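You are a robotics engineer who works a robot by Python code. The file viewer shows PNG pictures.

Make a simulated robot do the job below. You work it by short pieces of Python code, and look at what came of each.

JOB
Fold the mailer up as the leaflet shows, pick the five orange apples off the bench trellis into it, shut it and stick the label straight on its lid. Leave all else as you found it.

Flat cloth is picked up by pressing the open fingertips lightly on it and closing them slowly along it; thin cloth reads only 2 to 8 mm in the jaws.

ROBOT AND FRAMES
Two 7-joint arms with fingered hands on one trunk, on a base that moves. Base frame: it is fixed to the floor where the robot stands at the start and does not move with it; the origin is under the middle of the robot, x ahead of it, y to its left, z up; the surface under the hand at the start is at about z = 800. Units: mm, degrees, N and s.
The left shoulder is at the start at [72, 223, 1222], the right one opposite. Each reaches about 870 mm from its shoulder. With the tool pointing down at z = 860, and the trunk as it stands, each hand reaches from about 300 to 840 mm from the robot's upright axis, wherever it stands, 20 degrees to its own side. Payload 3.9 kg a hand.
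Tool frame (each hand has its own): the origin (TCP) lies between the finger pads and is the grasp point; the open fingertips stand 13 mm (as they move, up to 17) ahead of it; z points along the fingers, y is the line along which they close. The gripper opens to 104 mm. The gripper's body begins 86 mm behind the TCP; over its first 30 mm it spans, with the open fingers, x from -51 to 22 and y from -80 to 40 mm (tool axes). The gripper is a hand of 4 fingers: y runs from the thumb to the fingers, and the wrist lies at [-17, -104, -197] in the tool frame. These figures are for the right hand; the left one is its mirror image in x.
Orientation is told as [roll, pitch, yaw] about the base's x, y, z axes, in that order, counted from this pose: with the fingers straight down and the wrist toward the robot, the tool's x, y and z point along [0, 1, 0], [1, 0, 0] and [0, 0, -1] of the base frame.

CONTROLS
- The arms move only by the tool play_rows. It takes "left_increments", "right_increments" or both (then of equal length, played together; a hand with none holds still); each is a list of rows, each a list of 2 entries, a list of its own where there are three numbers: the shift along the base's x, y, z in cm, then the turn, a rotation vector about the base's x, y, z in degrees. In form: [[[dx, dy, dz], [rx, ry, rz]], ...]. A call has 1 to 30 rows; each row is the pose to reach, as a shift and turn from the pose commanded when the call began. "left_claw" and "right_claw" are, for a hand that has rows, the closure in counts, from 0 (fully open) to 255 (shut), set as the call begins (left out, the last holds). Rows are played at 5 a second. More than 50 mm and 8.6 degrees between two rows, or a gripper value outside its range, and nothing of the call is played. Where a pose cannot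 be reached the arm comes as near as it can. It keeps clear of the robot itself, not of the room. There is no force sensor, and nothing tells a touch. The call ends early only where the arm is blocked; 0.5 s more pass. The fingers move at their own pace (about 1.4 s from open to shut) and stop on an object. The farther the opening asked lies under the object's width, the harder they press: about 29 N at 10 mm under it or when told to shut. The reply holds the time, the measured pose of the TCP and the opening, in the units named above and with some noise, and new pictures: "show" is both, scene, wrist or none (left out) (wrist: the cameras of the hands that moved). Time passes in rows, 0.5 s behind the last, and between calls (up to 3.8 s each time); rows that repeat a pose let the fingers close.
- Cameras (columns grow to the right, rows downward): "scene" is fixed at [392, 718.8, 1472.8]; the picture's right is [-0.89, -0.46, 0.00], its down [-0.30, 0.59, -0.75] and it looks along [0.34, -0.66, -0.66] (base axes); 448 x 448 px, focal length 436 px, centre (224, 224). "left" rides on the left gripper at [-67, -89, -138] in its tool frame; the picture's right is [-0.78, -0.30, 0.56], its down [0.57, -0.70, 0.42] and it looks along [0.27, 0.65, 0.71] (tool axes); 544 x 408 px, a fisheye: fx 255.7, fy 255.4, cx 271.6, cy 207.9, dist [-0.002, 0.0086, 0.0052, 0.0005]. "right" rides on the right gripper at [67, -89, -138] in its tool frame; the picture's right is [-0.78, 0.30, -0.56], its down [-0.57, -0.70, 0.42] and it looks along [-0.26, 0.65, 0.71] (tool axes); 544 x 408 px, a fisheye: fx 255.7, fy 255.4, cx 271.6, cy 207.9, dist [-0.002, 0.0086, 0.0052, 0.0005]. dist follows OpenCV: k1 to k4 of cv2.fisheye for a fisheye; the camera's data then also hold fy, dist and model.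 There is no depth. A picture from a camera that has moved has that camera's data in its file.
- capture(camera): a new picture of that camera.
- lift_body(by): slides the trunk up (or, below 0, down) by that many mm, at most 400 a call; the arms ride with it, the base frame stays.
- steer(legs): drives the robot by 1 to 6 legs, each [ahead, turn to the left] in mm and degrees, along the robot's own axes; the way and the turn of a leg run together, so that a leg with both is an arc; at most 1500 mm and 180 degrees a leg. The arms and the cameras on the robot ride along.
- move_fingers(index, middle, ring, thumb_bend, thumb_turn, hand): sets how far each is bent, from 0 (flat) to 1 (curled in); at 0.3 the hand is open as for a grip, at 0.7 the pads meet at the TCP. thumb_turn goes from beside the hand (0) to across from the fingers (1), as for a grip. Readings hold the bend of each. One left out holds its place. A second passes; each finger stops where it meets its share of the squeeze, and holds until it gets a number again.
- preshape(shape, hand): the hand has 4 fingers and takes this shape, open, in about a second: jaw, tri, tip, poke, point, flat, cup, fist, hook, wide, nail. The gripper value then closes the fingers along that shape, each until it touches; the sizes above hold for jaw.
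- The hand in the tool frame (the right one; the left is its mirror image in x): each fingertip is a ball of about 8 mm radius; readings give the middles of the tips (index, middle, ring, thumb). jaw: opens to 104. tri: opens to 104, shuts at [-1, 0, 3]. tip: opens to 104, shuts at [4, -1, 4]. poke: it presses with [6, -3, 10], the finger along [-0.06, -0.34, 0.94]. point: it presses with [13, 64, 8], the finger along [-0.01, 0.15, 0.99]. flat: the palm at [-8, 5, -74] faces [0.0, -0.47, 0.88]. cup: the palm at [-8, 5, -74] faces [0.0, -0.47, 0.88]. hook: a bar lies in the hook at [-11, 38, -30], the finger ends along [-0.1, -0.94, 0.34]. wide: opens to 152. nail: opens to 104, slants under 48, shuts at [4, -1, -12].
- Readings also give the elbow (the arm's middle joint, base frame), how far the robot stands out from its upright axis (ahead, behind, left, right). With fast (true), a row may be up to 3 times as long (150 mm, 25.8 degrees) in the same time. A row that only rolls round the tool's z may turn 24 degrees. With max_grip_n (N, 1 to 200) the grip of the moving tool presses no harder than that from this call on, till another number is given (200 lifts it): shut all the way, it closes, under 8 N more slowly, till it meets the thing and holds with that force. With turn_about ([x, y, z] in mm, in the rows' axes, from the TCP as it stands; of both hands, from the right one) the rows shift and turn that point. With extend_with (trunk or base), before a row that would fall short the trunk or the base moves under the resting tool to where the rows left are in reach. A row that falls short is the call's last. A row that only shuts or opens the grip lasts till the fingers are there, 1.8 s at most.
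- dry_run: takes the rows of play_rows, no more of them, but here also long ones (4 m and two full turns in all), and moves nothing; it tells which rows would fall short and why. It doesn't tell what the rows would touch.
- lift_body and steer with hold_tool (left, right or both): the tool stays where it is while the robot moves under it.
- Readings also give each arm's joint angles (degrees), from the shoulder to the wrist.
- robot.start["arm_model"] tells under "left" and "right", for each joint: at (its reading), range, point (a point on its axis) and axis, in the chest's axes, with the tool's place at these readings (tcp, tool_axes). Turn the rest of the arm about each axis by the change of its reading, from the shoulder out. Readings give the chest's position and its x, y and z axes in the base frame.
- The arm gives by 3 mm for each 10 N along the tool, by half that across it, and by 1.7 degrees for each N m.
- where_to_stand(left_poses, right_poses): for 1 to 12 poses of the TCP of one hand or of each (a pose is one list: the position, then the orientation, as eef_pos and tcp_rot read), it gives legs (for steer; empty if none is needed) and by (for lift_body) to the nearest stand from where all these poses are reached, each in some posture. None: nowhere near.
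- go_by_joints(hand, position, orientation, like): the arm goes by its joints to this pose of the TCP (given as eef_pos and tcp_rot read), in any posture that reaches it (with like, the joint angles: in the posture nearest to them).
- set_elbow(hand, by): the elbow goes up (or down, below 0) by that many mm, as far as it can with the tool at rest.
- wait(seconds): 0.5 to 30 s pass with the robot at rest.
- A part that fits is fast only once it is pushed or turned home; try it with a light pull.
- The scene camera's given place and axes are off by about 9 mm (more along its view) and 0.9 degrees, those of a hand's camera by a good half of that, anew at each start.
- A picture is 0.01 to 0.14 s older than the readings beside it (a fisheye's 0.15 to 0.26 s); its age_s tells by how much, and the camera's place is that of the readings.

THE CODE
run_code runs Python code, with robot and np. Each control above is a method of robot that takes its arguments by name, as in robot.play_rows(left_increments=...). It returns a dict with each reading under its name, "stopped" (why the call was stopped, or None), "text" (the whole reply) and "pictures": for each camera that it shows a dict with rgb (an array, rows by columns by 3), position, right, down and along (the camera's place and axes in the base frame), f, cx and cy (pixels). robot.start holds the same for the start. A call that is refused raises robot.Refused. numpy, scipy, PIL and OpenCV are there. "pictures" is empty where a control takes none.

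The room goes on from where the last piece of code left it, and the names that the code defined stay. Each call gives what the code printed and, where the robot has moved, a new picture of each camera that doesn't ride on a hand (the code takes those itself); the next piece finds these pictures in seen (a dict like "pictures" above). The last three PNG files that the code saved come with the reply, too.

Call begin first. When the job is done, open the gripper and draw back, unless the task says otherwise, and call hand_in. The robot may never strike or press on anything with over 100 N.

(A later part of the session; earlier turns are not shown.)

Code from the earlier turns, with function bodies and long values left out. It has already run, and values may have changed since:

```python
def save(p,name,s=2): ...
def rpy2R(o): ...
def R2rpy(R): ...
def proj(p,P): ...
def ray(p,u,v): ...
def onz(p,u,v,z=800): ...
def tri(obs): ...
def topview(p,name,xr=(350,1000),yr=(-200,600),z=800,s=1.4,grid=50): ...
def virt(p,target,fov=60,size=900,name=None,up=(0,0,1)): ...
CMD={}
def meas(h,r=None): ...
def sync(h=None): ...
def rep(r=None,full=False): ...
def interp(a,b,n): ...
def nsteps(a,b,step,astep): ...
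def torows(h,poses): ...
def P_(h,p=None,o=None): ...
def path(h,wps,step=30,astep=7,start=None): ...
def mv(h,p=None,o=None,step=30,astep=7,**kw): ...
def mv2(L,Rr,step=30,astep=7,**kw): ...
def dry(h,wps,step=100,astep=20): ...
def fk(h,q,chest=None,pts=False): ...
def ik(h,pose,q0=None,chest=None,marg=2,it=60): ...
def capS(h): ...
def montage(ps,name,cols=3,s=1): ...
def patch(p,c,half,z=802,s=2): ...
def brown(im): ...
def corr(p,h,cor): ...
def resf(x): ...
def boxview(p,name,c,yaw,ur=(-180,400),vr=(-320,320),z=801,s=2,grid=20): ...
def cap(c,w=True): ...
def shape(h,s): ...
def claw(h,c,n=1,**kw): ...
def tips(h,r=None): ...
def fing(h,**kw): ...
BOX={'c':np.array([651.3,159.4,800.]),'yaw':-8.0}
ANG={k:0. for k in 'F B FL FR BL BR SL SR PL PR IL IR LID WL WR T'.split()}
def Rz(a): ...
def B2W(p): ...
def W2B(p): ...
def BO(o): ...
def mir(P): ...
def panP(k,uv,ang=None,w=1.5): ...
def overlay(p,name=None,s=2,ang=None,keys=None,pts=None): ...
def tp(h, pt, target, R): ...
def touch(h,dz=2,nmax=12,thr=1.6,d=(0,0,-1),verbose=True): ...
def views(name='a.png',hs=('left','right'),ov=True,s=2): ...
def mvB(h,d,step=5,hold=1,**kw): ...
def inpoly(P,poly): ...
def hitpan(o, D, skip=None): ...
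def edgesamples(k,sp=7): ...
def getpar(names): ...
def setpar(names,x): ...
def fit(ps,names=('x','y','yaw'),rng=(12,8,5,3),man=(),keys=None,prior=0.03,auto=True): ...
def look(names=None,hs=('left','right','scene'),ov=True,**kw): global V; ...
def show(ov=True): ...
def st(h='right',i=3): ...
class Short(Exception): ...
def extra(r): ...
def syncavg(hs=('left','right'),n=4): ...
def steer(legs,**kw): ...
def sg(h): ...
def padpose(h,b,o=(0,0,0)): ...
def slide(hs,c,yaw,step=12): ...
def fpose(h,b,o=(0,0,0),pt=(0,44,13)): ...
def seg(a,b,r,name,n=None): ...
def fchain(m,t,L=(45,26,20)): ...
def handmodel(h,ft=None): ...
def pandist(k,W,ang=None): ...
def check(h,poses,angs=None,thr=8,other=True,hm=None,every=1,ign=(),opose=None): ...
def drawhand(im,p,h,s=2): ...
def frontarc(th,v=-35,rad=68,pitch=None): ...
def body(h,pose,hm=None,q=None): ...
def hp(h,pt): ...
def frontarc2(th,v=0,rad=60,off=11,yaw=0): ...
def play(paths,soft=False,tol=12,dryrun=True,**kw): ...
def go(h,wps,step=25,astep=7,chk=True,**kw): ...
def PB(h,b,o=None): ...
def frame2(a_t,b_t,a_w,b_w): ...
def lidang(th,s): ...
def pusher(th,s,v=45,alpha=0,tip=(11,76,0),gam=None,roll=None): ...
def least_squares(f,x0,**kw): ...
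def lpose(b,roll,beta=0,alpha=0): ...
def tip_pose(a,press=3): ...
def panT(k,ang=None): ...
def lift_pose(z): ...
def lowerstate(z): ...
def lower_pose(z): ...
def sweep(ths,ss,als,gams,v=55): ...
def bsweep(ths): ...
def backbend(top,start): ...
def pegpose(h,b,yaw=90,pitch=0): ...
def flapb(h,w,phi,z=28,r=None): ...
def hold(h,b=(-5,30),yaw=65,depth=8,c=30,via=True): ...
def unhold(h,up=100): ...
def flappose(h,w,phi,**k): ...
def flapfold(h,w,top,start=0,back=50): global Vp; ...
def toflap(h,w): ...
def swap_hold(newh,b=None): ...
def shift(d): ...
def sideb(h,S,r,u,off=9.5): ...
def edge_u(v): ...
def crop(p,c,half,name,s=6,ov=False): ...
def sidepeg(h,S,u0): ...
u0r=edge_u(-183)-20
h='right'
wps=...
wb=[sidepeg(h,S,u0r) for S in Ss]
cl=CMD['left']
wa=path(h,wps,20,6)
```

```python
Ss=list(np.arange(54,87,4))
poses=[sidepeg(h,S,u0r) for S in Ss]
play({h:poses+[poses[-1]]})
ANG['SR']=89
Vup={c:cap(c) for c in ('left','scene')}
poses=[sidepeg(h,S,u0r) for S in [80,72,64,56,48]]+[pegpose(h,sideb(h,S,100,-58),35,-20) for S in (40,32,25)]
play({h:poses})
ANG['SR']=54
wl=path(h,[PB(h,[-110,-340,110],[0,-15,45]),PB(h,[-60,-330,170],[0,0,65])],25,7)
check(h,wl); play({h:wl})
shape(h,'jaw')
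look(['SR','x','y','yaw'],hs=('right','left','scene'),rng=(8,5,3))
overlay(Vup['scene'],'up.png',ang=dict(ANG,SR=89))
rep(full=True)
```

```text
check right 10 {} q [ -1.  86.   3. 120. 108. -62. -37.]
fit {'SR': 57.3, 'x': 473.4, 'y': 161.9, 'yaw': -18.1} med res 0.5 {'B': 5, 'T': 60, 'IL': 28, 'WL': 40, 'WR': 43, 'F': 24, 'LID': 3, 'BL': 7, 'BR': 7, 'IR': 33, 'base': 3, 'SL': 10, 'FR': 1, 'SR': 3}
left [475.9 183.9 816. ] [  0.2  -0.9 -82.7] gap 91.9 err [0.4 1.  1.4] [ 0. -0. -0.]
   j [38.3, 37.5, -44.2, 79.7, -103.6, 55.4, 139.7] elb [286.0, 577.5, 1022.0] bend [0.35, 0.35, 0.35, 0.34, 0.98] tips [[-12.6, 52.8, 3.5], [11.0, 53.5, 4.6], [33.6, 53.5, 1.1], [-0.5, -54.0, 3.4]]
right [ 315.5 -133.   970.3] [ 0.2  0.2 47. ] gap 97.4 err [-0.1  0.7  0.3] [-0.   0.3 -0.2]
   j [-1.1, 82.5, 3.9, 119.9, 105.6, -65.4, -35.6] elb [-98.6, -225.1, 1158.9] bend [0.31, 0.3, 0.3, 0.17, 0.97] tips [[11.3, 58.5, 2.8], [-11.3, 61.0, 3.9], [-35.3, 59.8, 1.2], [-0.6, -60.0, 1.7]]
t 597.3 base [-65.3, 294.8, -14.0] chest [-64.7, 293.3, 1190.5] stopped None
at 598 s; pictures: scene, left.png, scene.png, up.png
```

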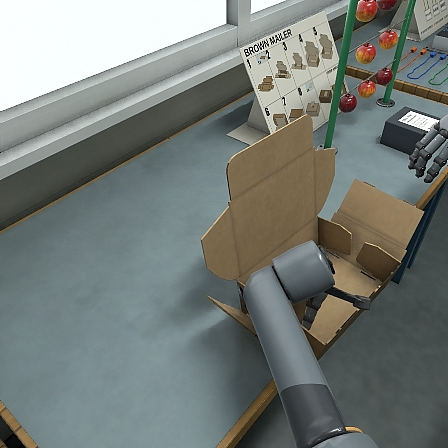

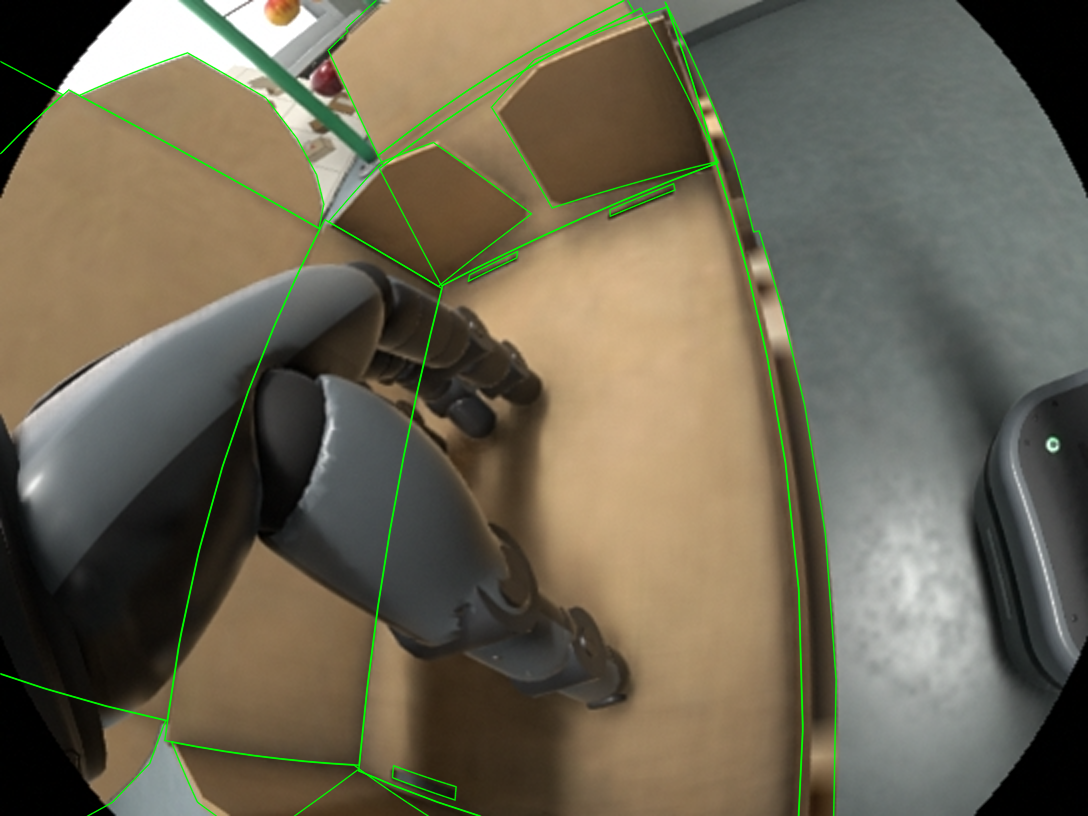

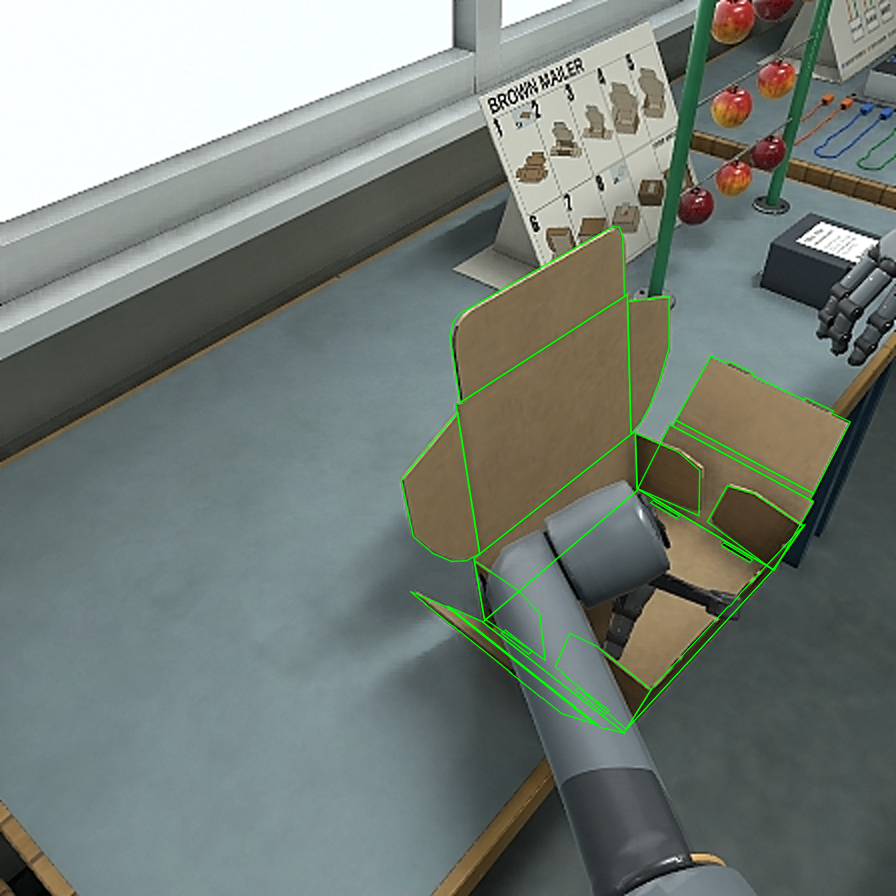

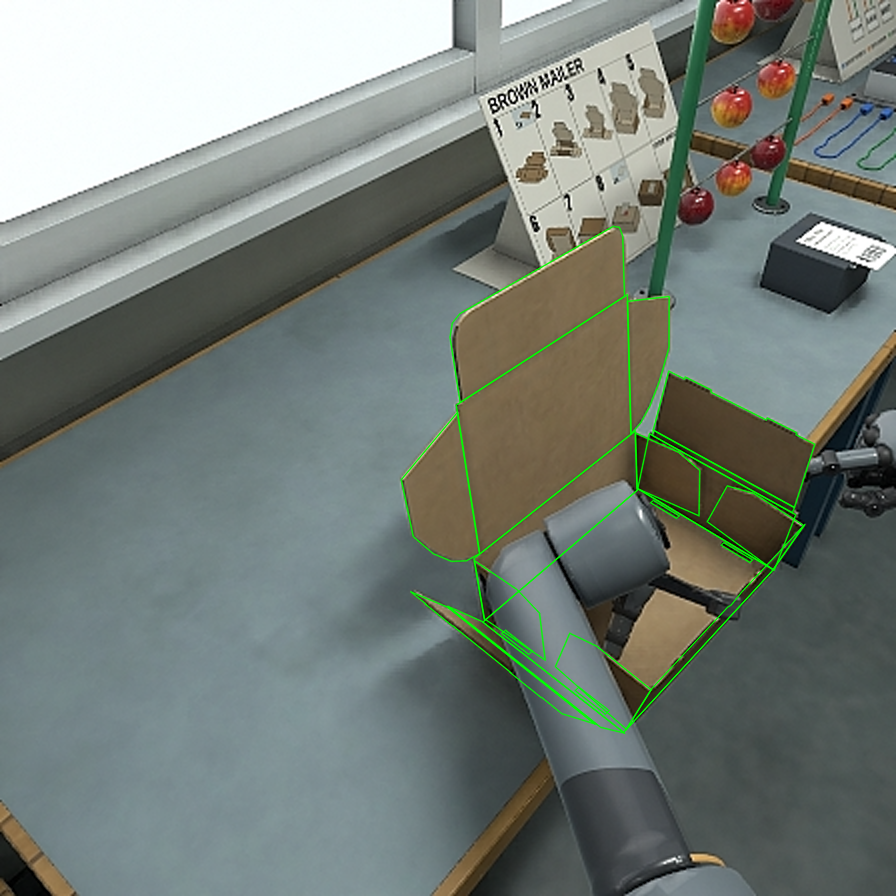

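```python
mvB('left',[0,0,25],step=7); syncavg(('left',),3)
hold('left',(-8,52),depth=9) if False else None
go('left',[PB('left',[-8,52,25],[0,0,-65])]); play({'left':path('left',[PB('left',[-8,52,6.5],[0,0,-65])],step=4)})
rep()
CG=([0,50,100,150,200,240,255],[103,81,62,43,21,4,0])
def gap2claw(g): return int(np.interp(-g,-np.array(CG[1],float),CG[0]))
def rollgeo(phi,r=57,off=10):
    t=np.radians(phi); sp=np.array([125-7*np.sin(t/2),80.5+7*np.cos(t/2)])
    return sp+r*np.array([-np.sin(t),np.cos(t)])+off*np.array([np.cos(t),np.sin(t)])
def wpose(h,wz,D,pitch,u=0,yaw=90):
    return tp(h,hp(h,(-11,D/2,4)),B2W([u,sg(h)*wz[0],wz[1]]),BO([0,pitch,-sg(h)*yaw]))
def rollpose(h,phi,u=0,r=57,off=10):
    wz=rollgeo(phi,r,off); pitch=np.interp(phi,[0,20,75,100,150],[0,0,-20,-20,0])
    D=min((135+np.interp(phi,[0,60,95],[40,15,0])-wz[0])/np.cos(np.radians(pitch)),100) if phi>=60 else 93
    return wpose(h,wz,D,pitch,u),D
def jawft(h,D): 
    ft=np.array([[np.interp(D,[17,120],[7,12]),D/2,3.5],[-11,D/2,4],[np.interp(D,[17,120],[-30,-35]),D/2,0],[0,-D/2,2]]); ft[:,0]*=-sg(h); return ft
def rollang(h,phi,S=90):
    k='L' if h=='left' else 'R'; return dict(ANG,**{'S'+k:S,'P'+k:phi/2,'I'+k:phi/2})
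h='right'
for phi in range(0,181,15):
    ps,D=rollpose(h,phi); print(phi,round(D),np.round(W2B(ps[0])),end=' '); check(h,[ps],[rollang(h,phi)],hm=handmodel(h,jawft(h,D)),thr=5)
def standpose(h,S,D=93,u=0):
    t=np.radians(S); return wpose(h,(125+165*np.cos(t)+10,1.5+165*np.sin(t)-22),D,0,u)
print(robot.dry_run(right_increments=torows(h,[standpose(h,S) for S in (45,60,75,90)]+[rollpose(h,p)[0] for p in range(0,181,15)]))['text'])
```

```text
check left 2 {} q [  37.   41.  -43.   82. -101.   58.  138.]
left [482.4 212.9 813.9] [  0.2  -1.1 -83.1] gap 91.1 err [ 0.4 -0.9  7.4] [-1.1 -0.3  0. ]
right [ 314.1 -133.7  971. ] [ 0.2  0.2 47. ] gap 97.4 err [-1.5  0.   1. ] [-0.   0.3 -0.2]
t 605.9 base [-65.3, 294.8, -14.0] chest [-67.1, 293.7, 1192.2] stopped None
0 93 [ -11. -182.  148.] check right 1 {'IR/index2': (-6.3, 0), 'IR/index3': (-5.3, 0), 'IR/indextip': (0.5, 0), 'IR/middle2': (-10.0, 0), 'IR/middle3': (-9.0, 0), 'IR/middletip': (0.5, 0), 'IR/ring2': (-5.9, 0), 'IR/ring3': (-4.9, 0), 'IR/ringtip': (0.5, 0)} q [ 37.  61. -30. 108.  98. -76. -44.]
15 93 [ -11. -165.  149.] check right 1 {'IR/index2': (-1.1, 0), 'IR/index3': (-0.1, 0), 'IR/indextip': (0.6, 0), 'IR/middle2': (-5.2, 0), 'IR/middle3': (-4.2, 0), 'IR/middletip': (0.5, 0), 'IR/ring2': (-0.3, 0), 'IR/ring3': (0.4, 0), 'IR/ringtip': (1.5, 0)} q [ 39.  60. -32. 109.  97. -75. -42.]
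30 93 [ -11. -150.  143.] check right 1 {'IR/index3': (2.6, 0), 'IR/indextip': (0.8, 0), 'IR/middle2': (1.1, 0), 'IR/middle3': (1.0, 0), 'IR/middletip': (0.5, 0), 'IR/ring3': (4.3, 0), 'IR/ringtip': (2.7, 0)} q [ 37.  58. -31. 108.  98. -73. -43.]
45 93 [ -11. -136.  131.] check right 1 {'IR/index3': (4.9, 0), 'IR/indextip': (0.9, 0), 'IR/middle3': (3.3, 0), 'IR/middletip': (0.5, 0), 'IR/ringtip': (3.7, 0)} q [ 35.  56. -30. 107.  99. -69. -46.]
60 75 [ -11. -115.  118.] check right 1 {'IR/indextip': (1.0, 0), 'IR/middle3': (4.5, 0), 'IR/middletip': (0.5, 0), 'IR/ringtip': (4.4, 0)} q [ 33.  53. -30. 105. 101. -66. -49.]
75 80 [ -11. -107.  101.] check right 1 {'IR/indextip': (1.0, 0), 'IR/middletip': (0.5, 0), 'IR/ringtip': (4.5, 0)} q [ 29.  51. -29. 103. 104. -64. -55.]
90 79 [ -11. -101.   86.] check right 1 {'SR/thumbtip': (3.3, 0), 'IR/indextip': (1.0, 0), 'IR/middletip': (0.5, 0), 'IR/ringtip': (4.3, 0)} q [ 29.  49. -30. 101. 103. -63. -56.]
105 77 [ -11. -100.   72.] check right 1 {'FR/thumbtip': (5.0, 0), 'SR/thumb2': (3.5, 0), 'SR/thumbtip': (1.1, 0), 'IR/indextip': (0.9, 0), 'IR/middletip': (0.5, 0), 'IR/ringtip': (3.9, 0)} q [ 30.  49. -32. 101. 100. -62. -56.]
120 72 [ -11. -101.   61.] check right 1 {'FR/thumbtip': (4.8, 0), 'SR/thumb2': (2.9, 0), 'SR/thumbtip': (0.9, 0), 'IR/indextip': (0.9, 0), 'IR/middletip': (0.5, 0), 'IR/ringtip': (3.5, 0)} q [ 32.  49. -36. 101.  95. -63. -51.]
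135 64 [ -11. -103.   51.] check right 1 {'FR/thumbtip': (4.5, 0), 'SR/thumb1': (4.8, 0), 'SR/thumb2': (2.6, 0), 'SR/thumbtip': (0.7, 0), 'IR/indextip': (0.8, 0), 'IR/middletip': (0.5, 0), 'IR/ringtip': (3.0, 0)} q [ 35.  49. -40. 102.  90. -64. -47.]
150 54 [ -11. -108.   42.] check right 1 {'FR/thumbtip': (4.3, 0), 'SR/thumb0': (3.4, 0), 'SR/thumb1': (4.7, 0), 'SR/thumb2': (2.4, 0), 'SR/thumbtip': (0.5, 0), 'PR/thumb0': (3.4, 0), 'IR/indextip': (0.8, 0), 'IR/middletip': (0.5, 0), 'IR/ringtip': (2.5, 0)} q [ 37.  48. -43. 102.  85. -66. -43.]
165 41 [ -11. -114.   33.] check right 1 {'FR/thumbtip': (4.3, 0), 'SR/thumb0': (4.1, 0), 'SR/thumb2': (3.3, 0), 'SR/thumbtip': (0.5, 0), 'PR/thumb0': (4.1, 0), 'IR/indextip': (0.6, 0), 'IR/middletip': (0.5, 0), 'IR/ringtip': (1.5, 0)} q [ 36.  49. -43. 101.  85. -66. -44.]
180 27 [ -11. -121.   28.] check right 1 {'FR/indextip': (3.8, 0), 'FR/middletip': (4.7, 0), 'FR/thumbtip': (4.3, 0), 'BR/middletip': (3.5, 0), 'BR/ringtip': (2.6, 0), 'SR/thumb2': (3.2, 0), 'SR/thumbtip': (0.5, 0), 'IR/index3': (4.9, 0), 'IR/indextip': (0.5, 0), 'IR/middletip': (0.5, 0), 'IR/ringtip': (0.5, 0)} q [ 35.  49. -43. 101.  85. -66. -46.]
every row is in reach
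right fingertips at the last pose, as now bent (base frame): [[431.0, 110.0, 824.0], [453.0, 104.0, 823.0], [476.0, 96.0, 826.0], [405.0, -7.0, 826.0]]
at 607 s; pictures: scene
```

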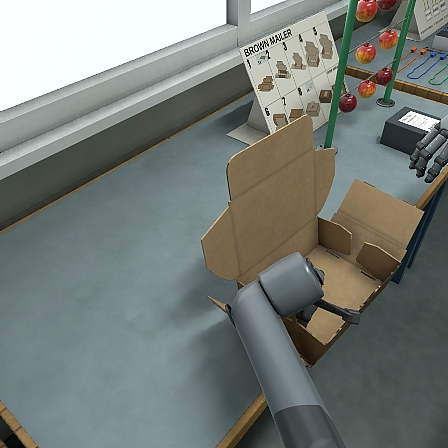

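```python
claw(h,gap2claw(93-16),2,max_grip_n=30)
p0=standpose(h,45); 
go(h,[(p0[0]+[0,0,30]+Rz(BOX['yaw'])@[0,-20,0],p0[1]),p0])
w=path(h,[standpose(h,S) for S in (55,65,75,85)]+[rollpose(h,p,off=14)[0] for p in (0,8,16)]+[rollpose(h,p)[0] for p in (24,31,38,45)],step=12)
play({h:w})
ANG.update(rollang(h,45))
look(hs=('right','left','scene')); rep(full=True)
```

```text
check right 6 {} q [ 25.  66. -21. 100. 103. -79. -62.]
left [481.7 211.1 815.3] [  0.3  -0.9 -82.9] gap 89.9 err [-0.3 -2.7  8.8] [-0.9 -0.4  0.2]
   j [36.5, 40.5, -42.8, 80.3, -100.7, 56.2, 135.9] elb [280.1, 593.0, 1025.2] bend [0.34, 0.35, 0.35, 0.37, 0.98] tips [[-12.8, 53.9, 4.1], [10.9, 53.6, 3.8], [33.6, 53.5, 1.1], [0.5, -51.2, 2.8]]
right [419.9  35.5 931.2] [ 0.  -8.9 71.8] gap 80.2 err [-0.9 -0.9  0.3] [-0.2  0.1 -0.1]
   j [32.6, 53.5, -27.0, 107.4, 96.7, -72.3, -45.1] elb [56.4, -180.7, 1061.0] bend [0.4, 0.38, 0.39, 0.4, 0.99] tips [[10.9, 46.3, 4.7], [-10.9, 48.2, 4.1], [-34.1, 48.8, 1.1], [0.2, -48.9, 2.4]]
t 617.8 base [-65.3, 294.8, -14.0] chest [-66.5, 294.2, 1190.6] stopped None
at 618 s; pictures: scene, right.png, left.png, scene.png
```

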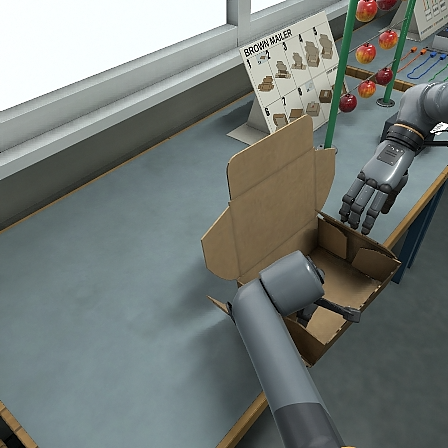

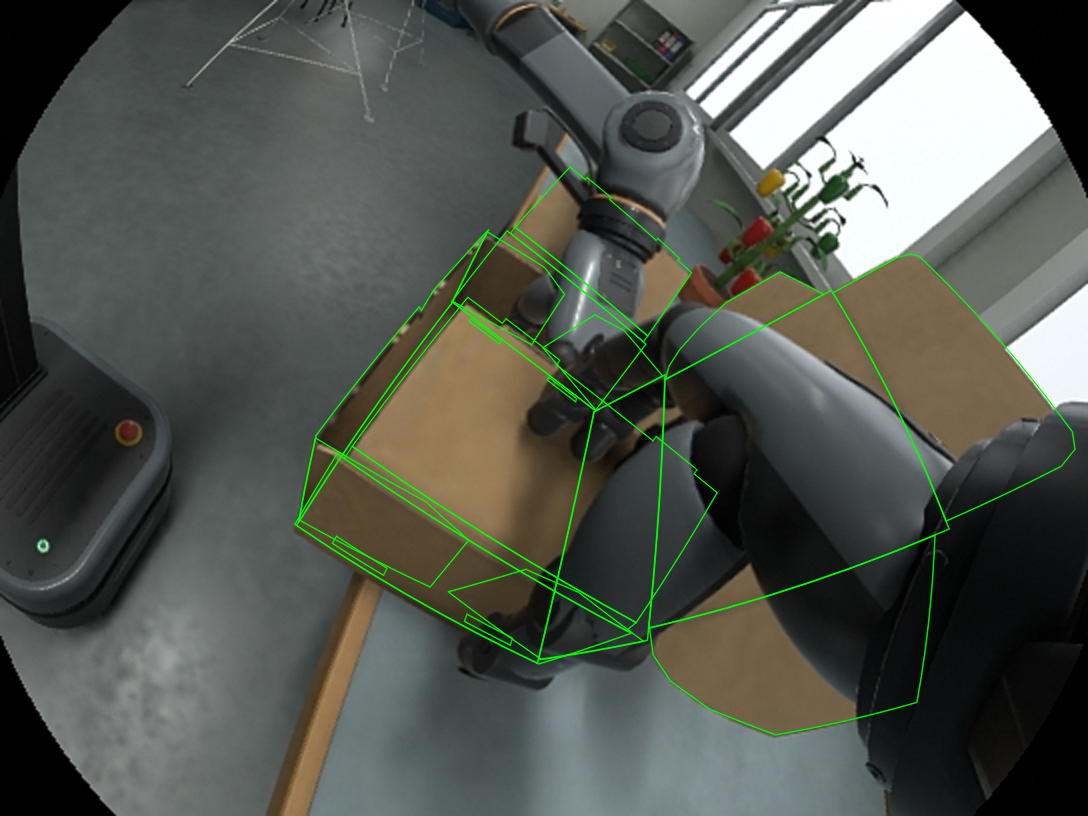

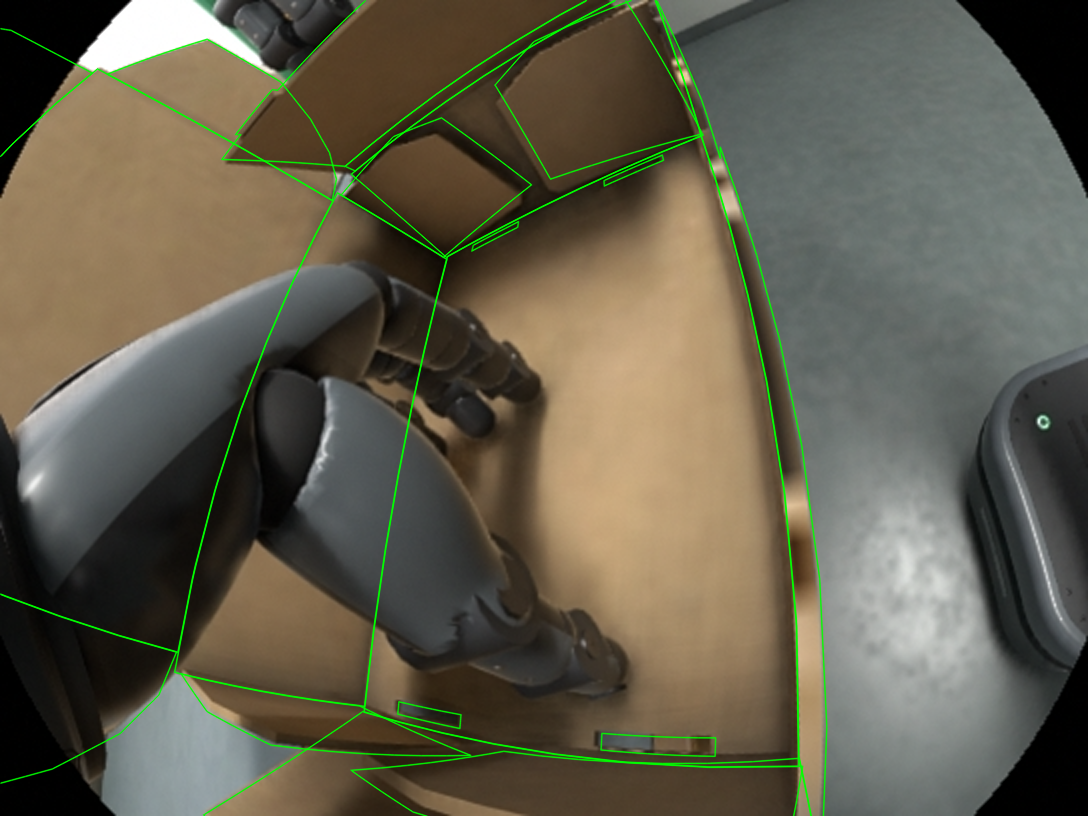

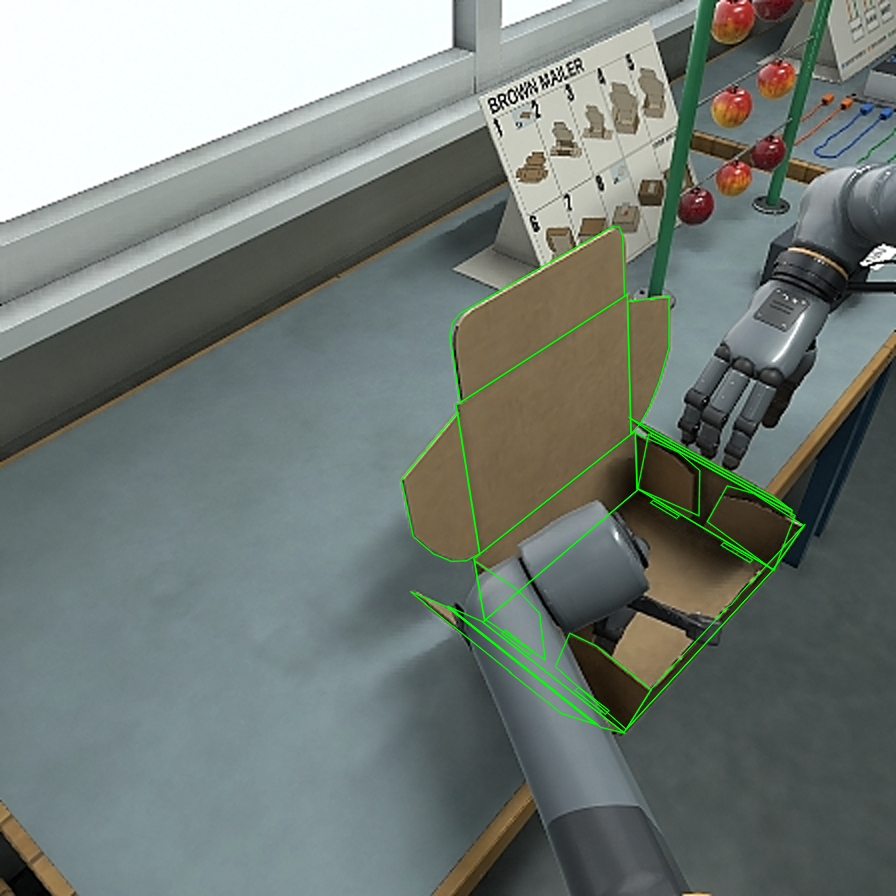

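```python
def rollto(h,phis,**kw):
    for phi in phis:
        ps,D=rollpose(h,phi,**kw); w=path(h,[ps],step=5,astep=3)
        play({h:w},**{h+'_claw':gap2claw(D-16)})
        T=np.array([W2B(t) for t in tips(h)]); print(phi,'D',round(D),'mid',np.round(T[1,1:]),'want',np.round(rollgeo(phi)),'th',np.round(T[3,1:]),'err',np.round(W2B(meas(h)[0])-W2B(CMD[h][0]),1))
    ANG.update(rollang(h,phis[-1]))
rollto(h,[55,65,75,85,95,105,112])
look(hs=('right','left','scene')); rep()
```

```text
55 D 93 mid [-81. 128.] want [ 81. 128.] th [-175.  108.] err [-0.8 -0.8 -0.2]
65 D 77 mid [-75. 119.] want [ 74. 120.] th [-149.   98.] err [-1.3 -1.3 -0.7]
75 D 80 mid [-69. 112.] want [ 68. 110.] th [-146.   84.] err [-0.7 -1.4  1.4]
85 D 80 mid [-63. 101.] want [ 64. 101.] th [-141.   74.] err [-1.2 -0.7  0.5]
95 D 77 mid [-62.  91.] want [62. 90.] th [-137.   64.] err [0.5 0.4 0.5]
105 D 77 mid [-63.  83.] want [62. 80.] th [-138.   58.] err [-1.  -0.4  2.6]
112 D 75 mid [-61.  74.] want [63. 72.] th [-136.   56.] err [-0.4  0.2  1.6]
left [483.1 212.5 814. ] [  0.2  -1.  -83.1] gap 87.6 err [ 1.1 -1.3  7.5] [-1.  -0.3  0. ]
right [431.6  70.6 867.8] [ -0.1 -15.3  71.8] gap 61.5 err [-0.3  0.2  1.4] [ 0.1 -0.1 -0.1]
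t 625.8 base [-65.3, 294.8, -14.0] chest [-67.3, 294.1, 1191.1] stopped None
at 626 s; pictures: scene, right.png, left.png, scene.png
```

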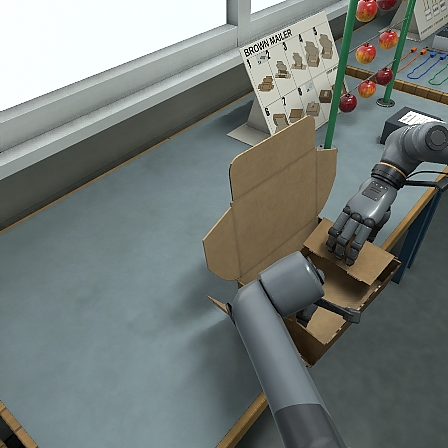

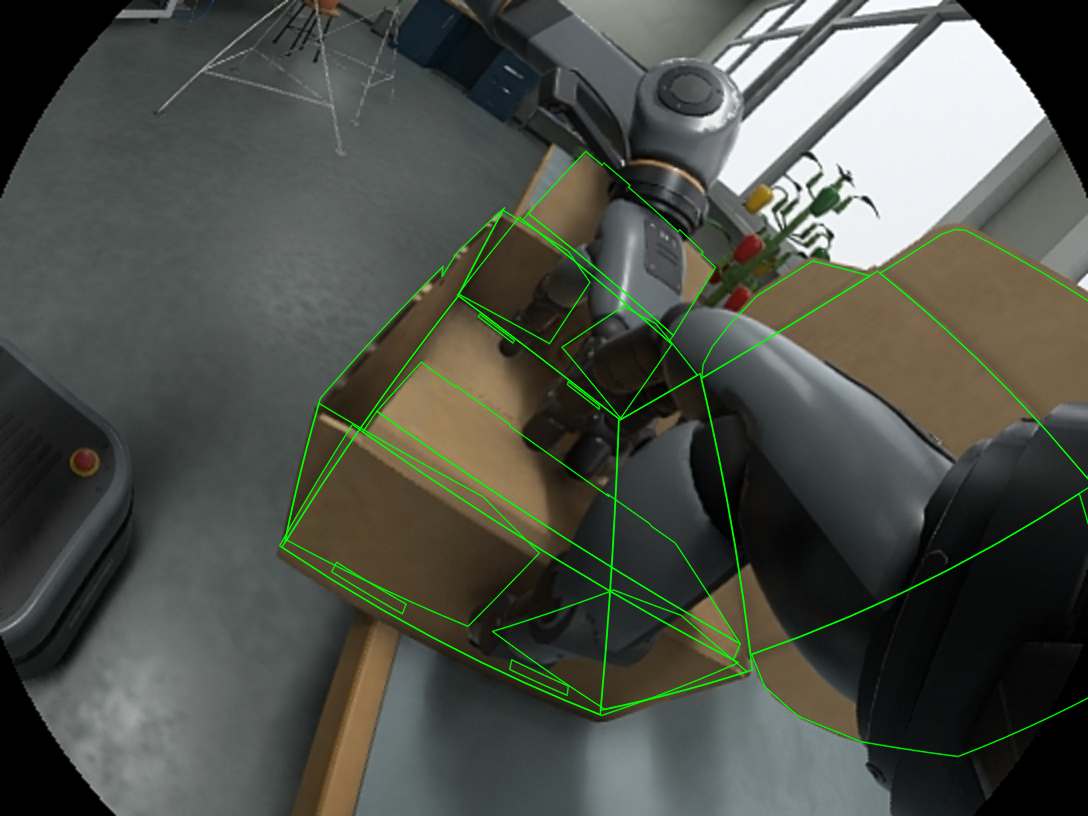

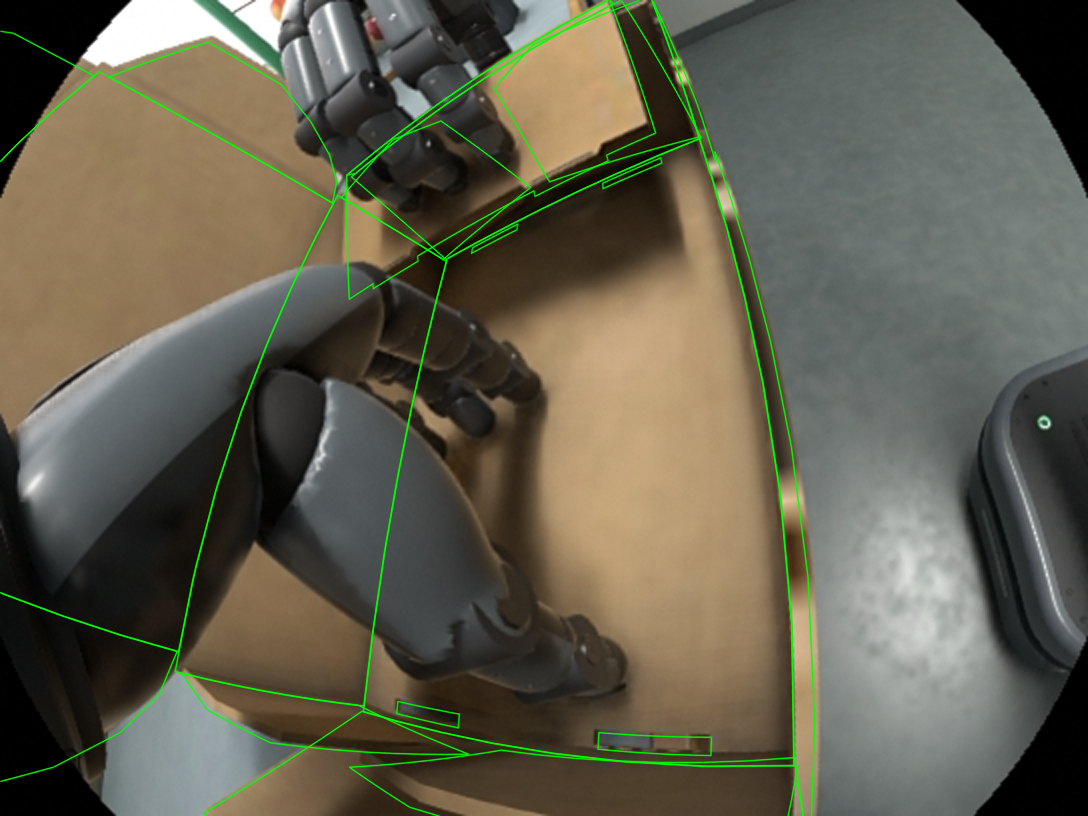

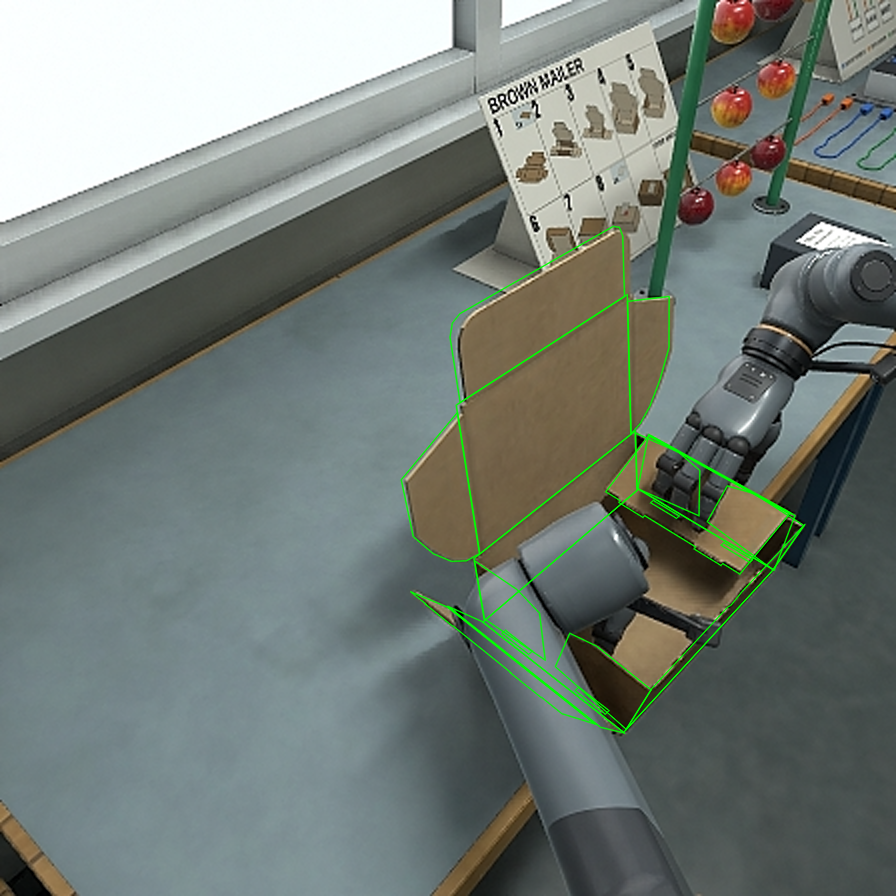

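```python
rollto(h,[120,128,136,144,152,160])
look(hs=('right','left','scene'),ov=False); rep()
```

```text
120 D 72 mid [-66.  65.] want [65. 64.] th [-135.   51.] err [-1.2 -0.5  0.5]
128 D 68 mid [-70.  57.] want [68. 56.] th [-137.   47.] err [-1.3 -1.9  1.1]
136 D 64 mid [-71.  53.] want [72. 49.] th [-135.   47.] err [-0.3  1.1  3.4]
144 D 58 mid [-73.  49.] want [77. 42.] th [-134.   48.] err [-1.1  1.5  6.4]
152 D 52 mid [-74.  47.] want [83. 37.] th [-135.   47.] err [-1.2  3.3  9.7]
!! off right
left [482.2 213.6 814.4] [  0.3  -0.9 -83. ] gap 87.3 err [ 0.2 -0.2  7.9] [-0.9 -0.4  0.1]
   j [36.4, 40.4, -42.8, 80.0, -100.6, 55.9, 135.6] elb [278.5, 593.6, 1024.3] bend [0.34, 0.34, 0.35, 0.39, 0.98] tips [[-12.8, 53.9, 4.1], [11.0, 54.0, 4.2], [33.6, 53.5, 1.1], [-0.2, -50.4, 2.7]]
right [430.5  64.8 847.5] [-0.7 -1.4 72.4] gap 45.0 err [ 2.4  6.1 11.9] [ 1.1 -1.1  0.5]
   j [34.6, 46.6, -39.3, 102.1, 83.5, -68.0, -44.3] elb [77.9, -156.1, 1038.7] bend [0.53, 0.51, 0.55, 0.54, 1.0] tips [[10.0, 30.3, 4.1], [-10.9, 31.8, 3.8], [-32.4, 27.7, 1.0], [1.2, -28.7, 2.7]]
t 630.6 base [-65.3, 294.8, -13.9] chest [-68.4, 295.6, 1191.4] stopped None
Traceback (most recent call last):
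  File "code96", line 1, in <module>
    rollto(h,[120,128,136,144,152,160])
    ~~~~~~^^^^^^^^^^^^^^^^^^^^^^^^^^^^^
  File "code95", line 4, in rollto
    play({h:w},**{h+'_claw':gap2claw(D-16)})
    ~~~~^^^^^^^^^^^^^^^^^^^^^^^^^^^^^^^^^^^^
  File "code44", line 24, in play
    print('!! off',h); rep(full=True); raise Short()
                                       ^^^^^^^^^^^^^
Short
at 631 s; pictures: scene
```

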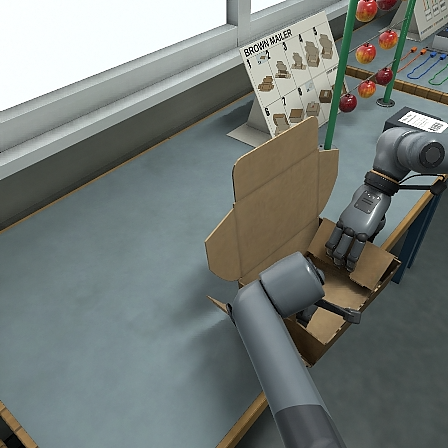

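```python
V0={c:cap(c) for c in ('right','left','scene')}
mvB(h,[0,3,9],step=5,hold=0)
rep(full=True)
ANG.update(rollang(h,140))
look(hs=('right','left','scene'),ov=False)
save(V0['right'],'right.png'); save(V0['left'],'left.png'); crop(V0['scene'],(350,250),80,'scene.png',s=6)
```

```text
left [481.9 211.1 813.3] [  0.3  -0.9 -83.3] gap 89.0 err [-0.1 -2.7  6.8] [-0.9 -0.4 -0.2]
   j [36.6, 40.4, -42.9, 80.0, -100.6, 56.2, 135.5] elb [280.5, 593.8, 1025.8] bend [0.34, 0.35, 0.35, 0.37, 0.98] tips [[-12.8, 53.9, 4.1], [10.8, 53.3, 4.2], [33.6, 53.5, 1.1], [-0.5, -50.3, 3.1]]
right [429.5  65.3 848.6] [-0.3 -0.9 72.2] gap 44.1 err [0.5 3.7 4. ] [ 0.8 -0.6  0.3]
   j [34.9, 46.7, -39.3, 102.4, 83.4, -68.6, -43.5] elb [79.0, -158.9, 1040.8] bend [0.52, 0.51, 0.54, 0.54, 1.0] tips [[10.0, 31.6, 3.7], [-10.9, 31.8, 3.8], [-32.4, 27.7, 1.0], [1.2, -28.7, 2.7]]
t 632.8 base [-65.3, 294.8, -14.0] chest [-66.7, 294.0, 1191.7] stopped None
at 633 s; pictures: scene, right.png, left.png, scene.png
```

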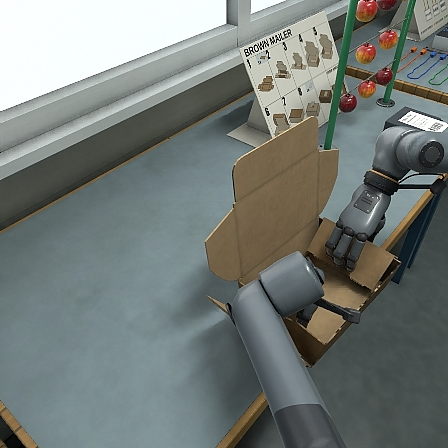

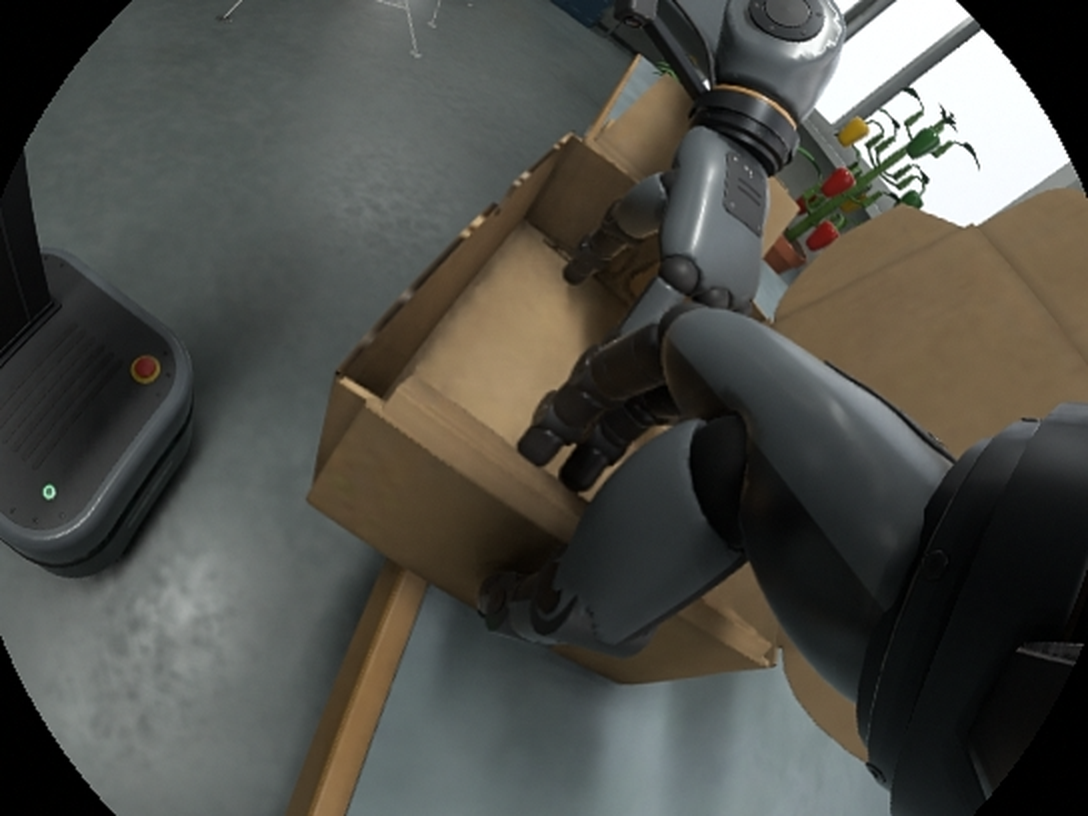

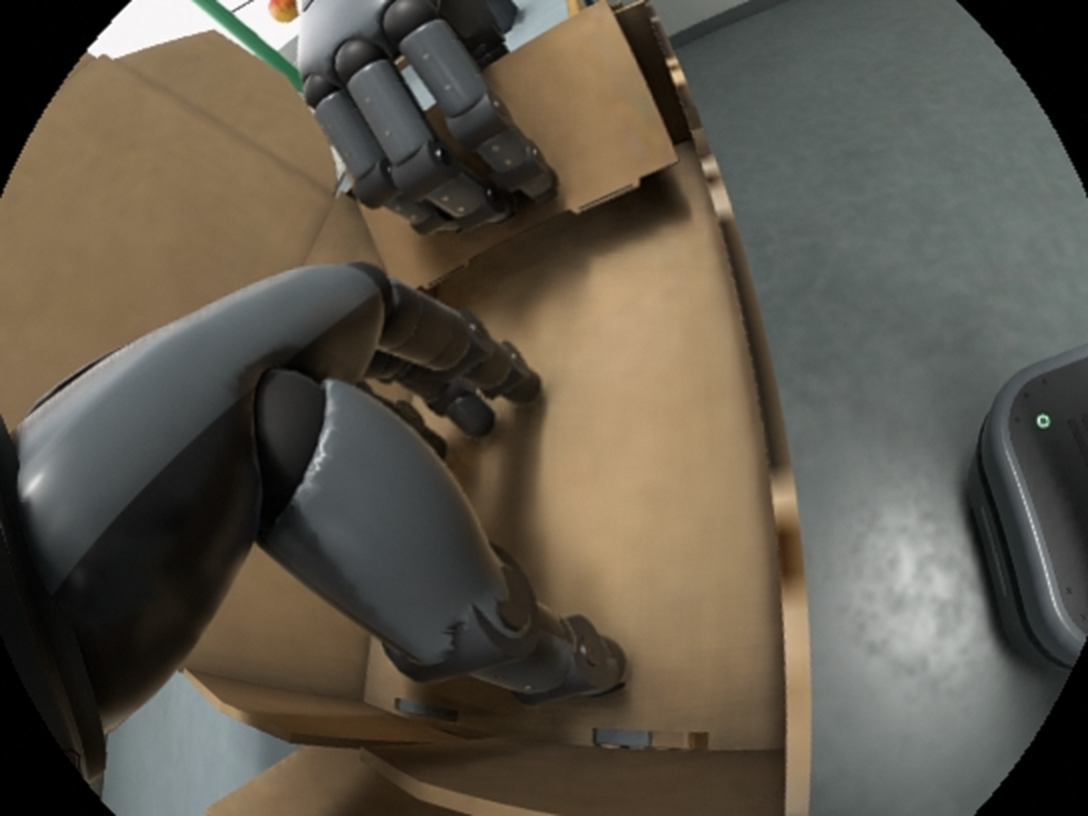

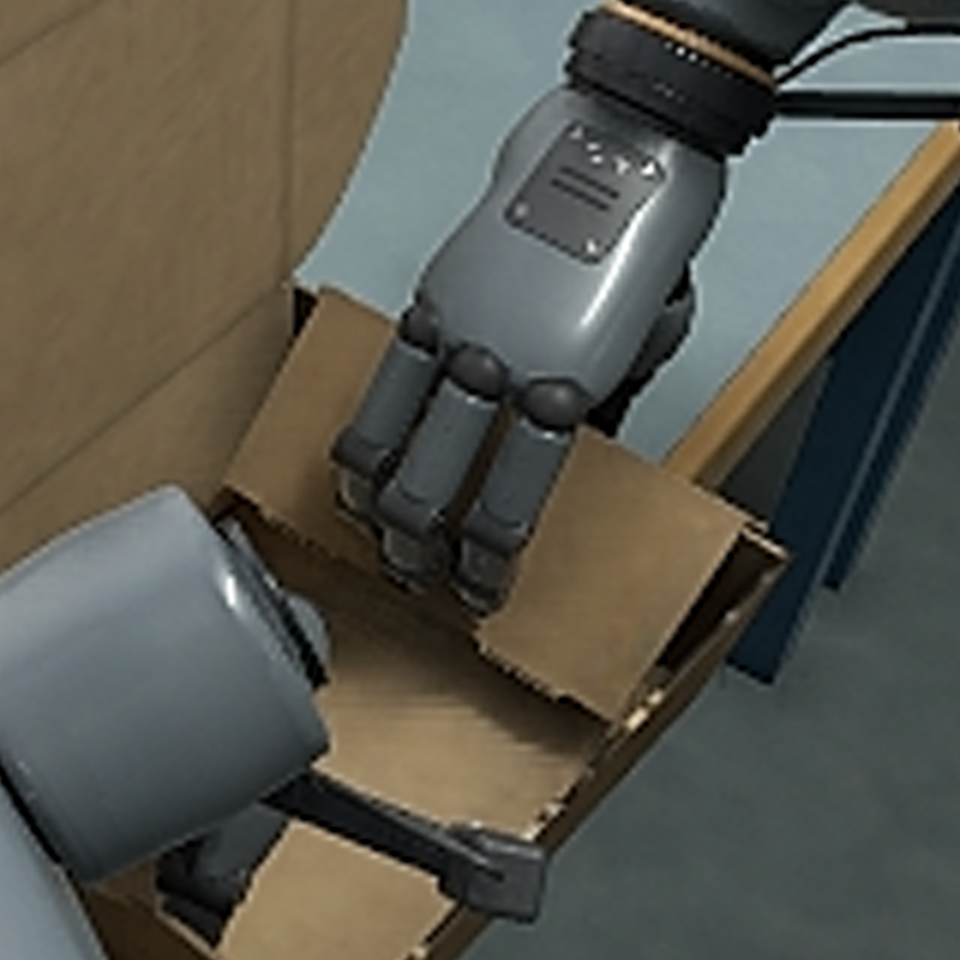

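```python
fit(list(V0.values()),['x','y','yaw','B','F'],rng=(8,5,3),keys=['LID','T','WL','WR','F','base','SL','IL','B'])
ANG['PR']=45; ANG['IR']=92
overlay(V0['right'],'a.png'); 
a=crop(V0['right'],(195,205),55,None,s=9); b=crop(V0['right'],(365,315),55,None,s=9)
montage([a,b],'b.png',cols=2)
a=crop(V0['right'],(195,205),55,None,s=9,ov=True); b=crop(V0['right'],(365,315),55,None,s=9,ov=True)
montage([a,b],'c.png',cols=2)
```

```text
fit {'x': 469.0, 'y': 162.2, 'yaw': -18.0, 'B': 80.0, 'F': 84.9} med res 0.63 {'LID': 5, 'T': 31, 'WL': 46, 'WR': 59, 'F': 32, 'base': 41, 'IL': 22, 'B': 8, 'SL': 11}
at 633 s; pictures: a.png, b.png, c.png
```

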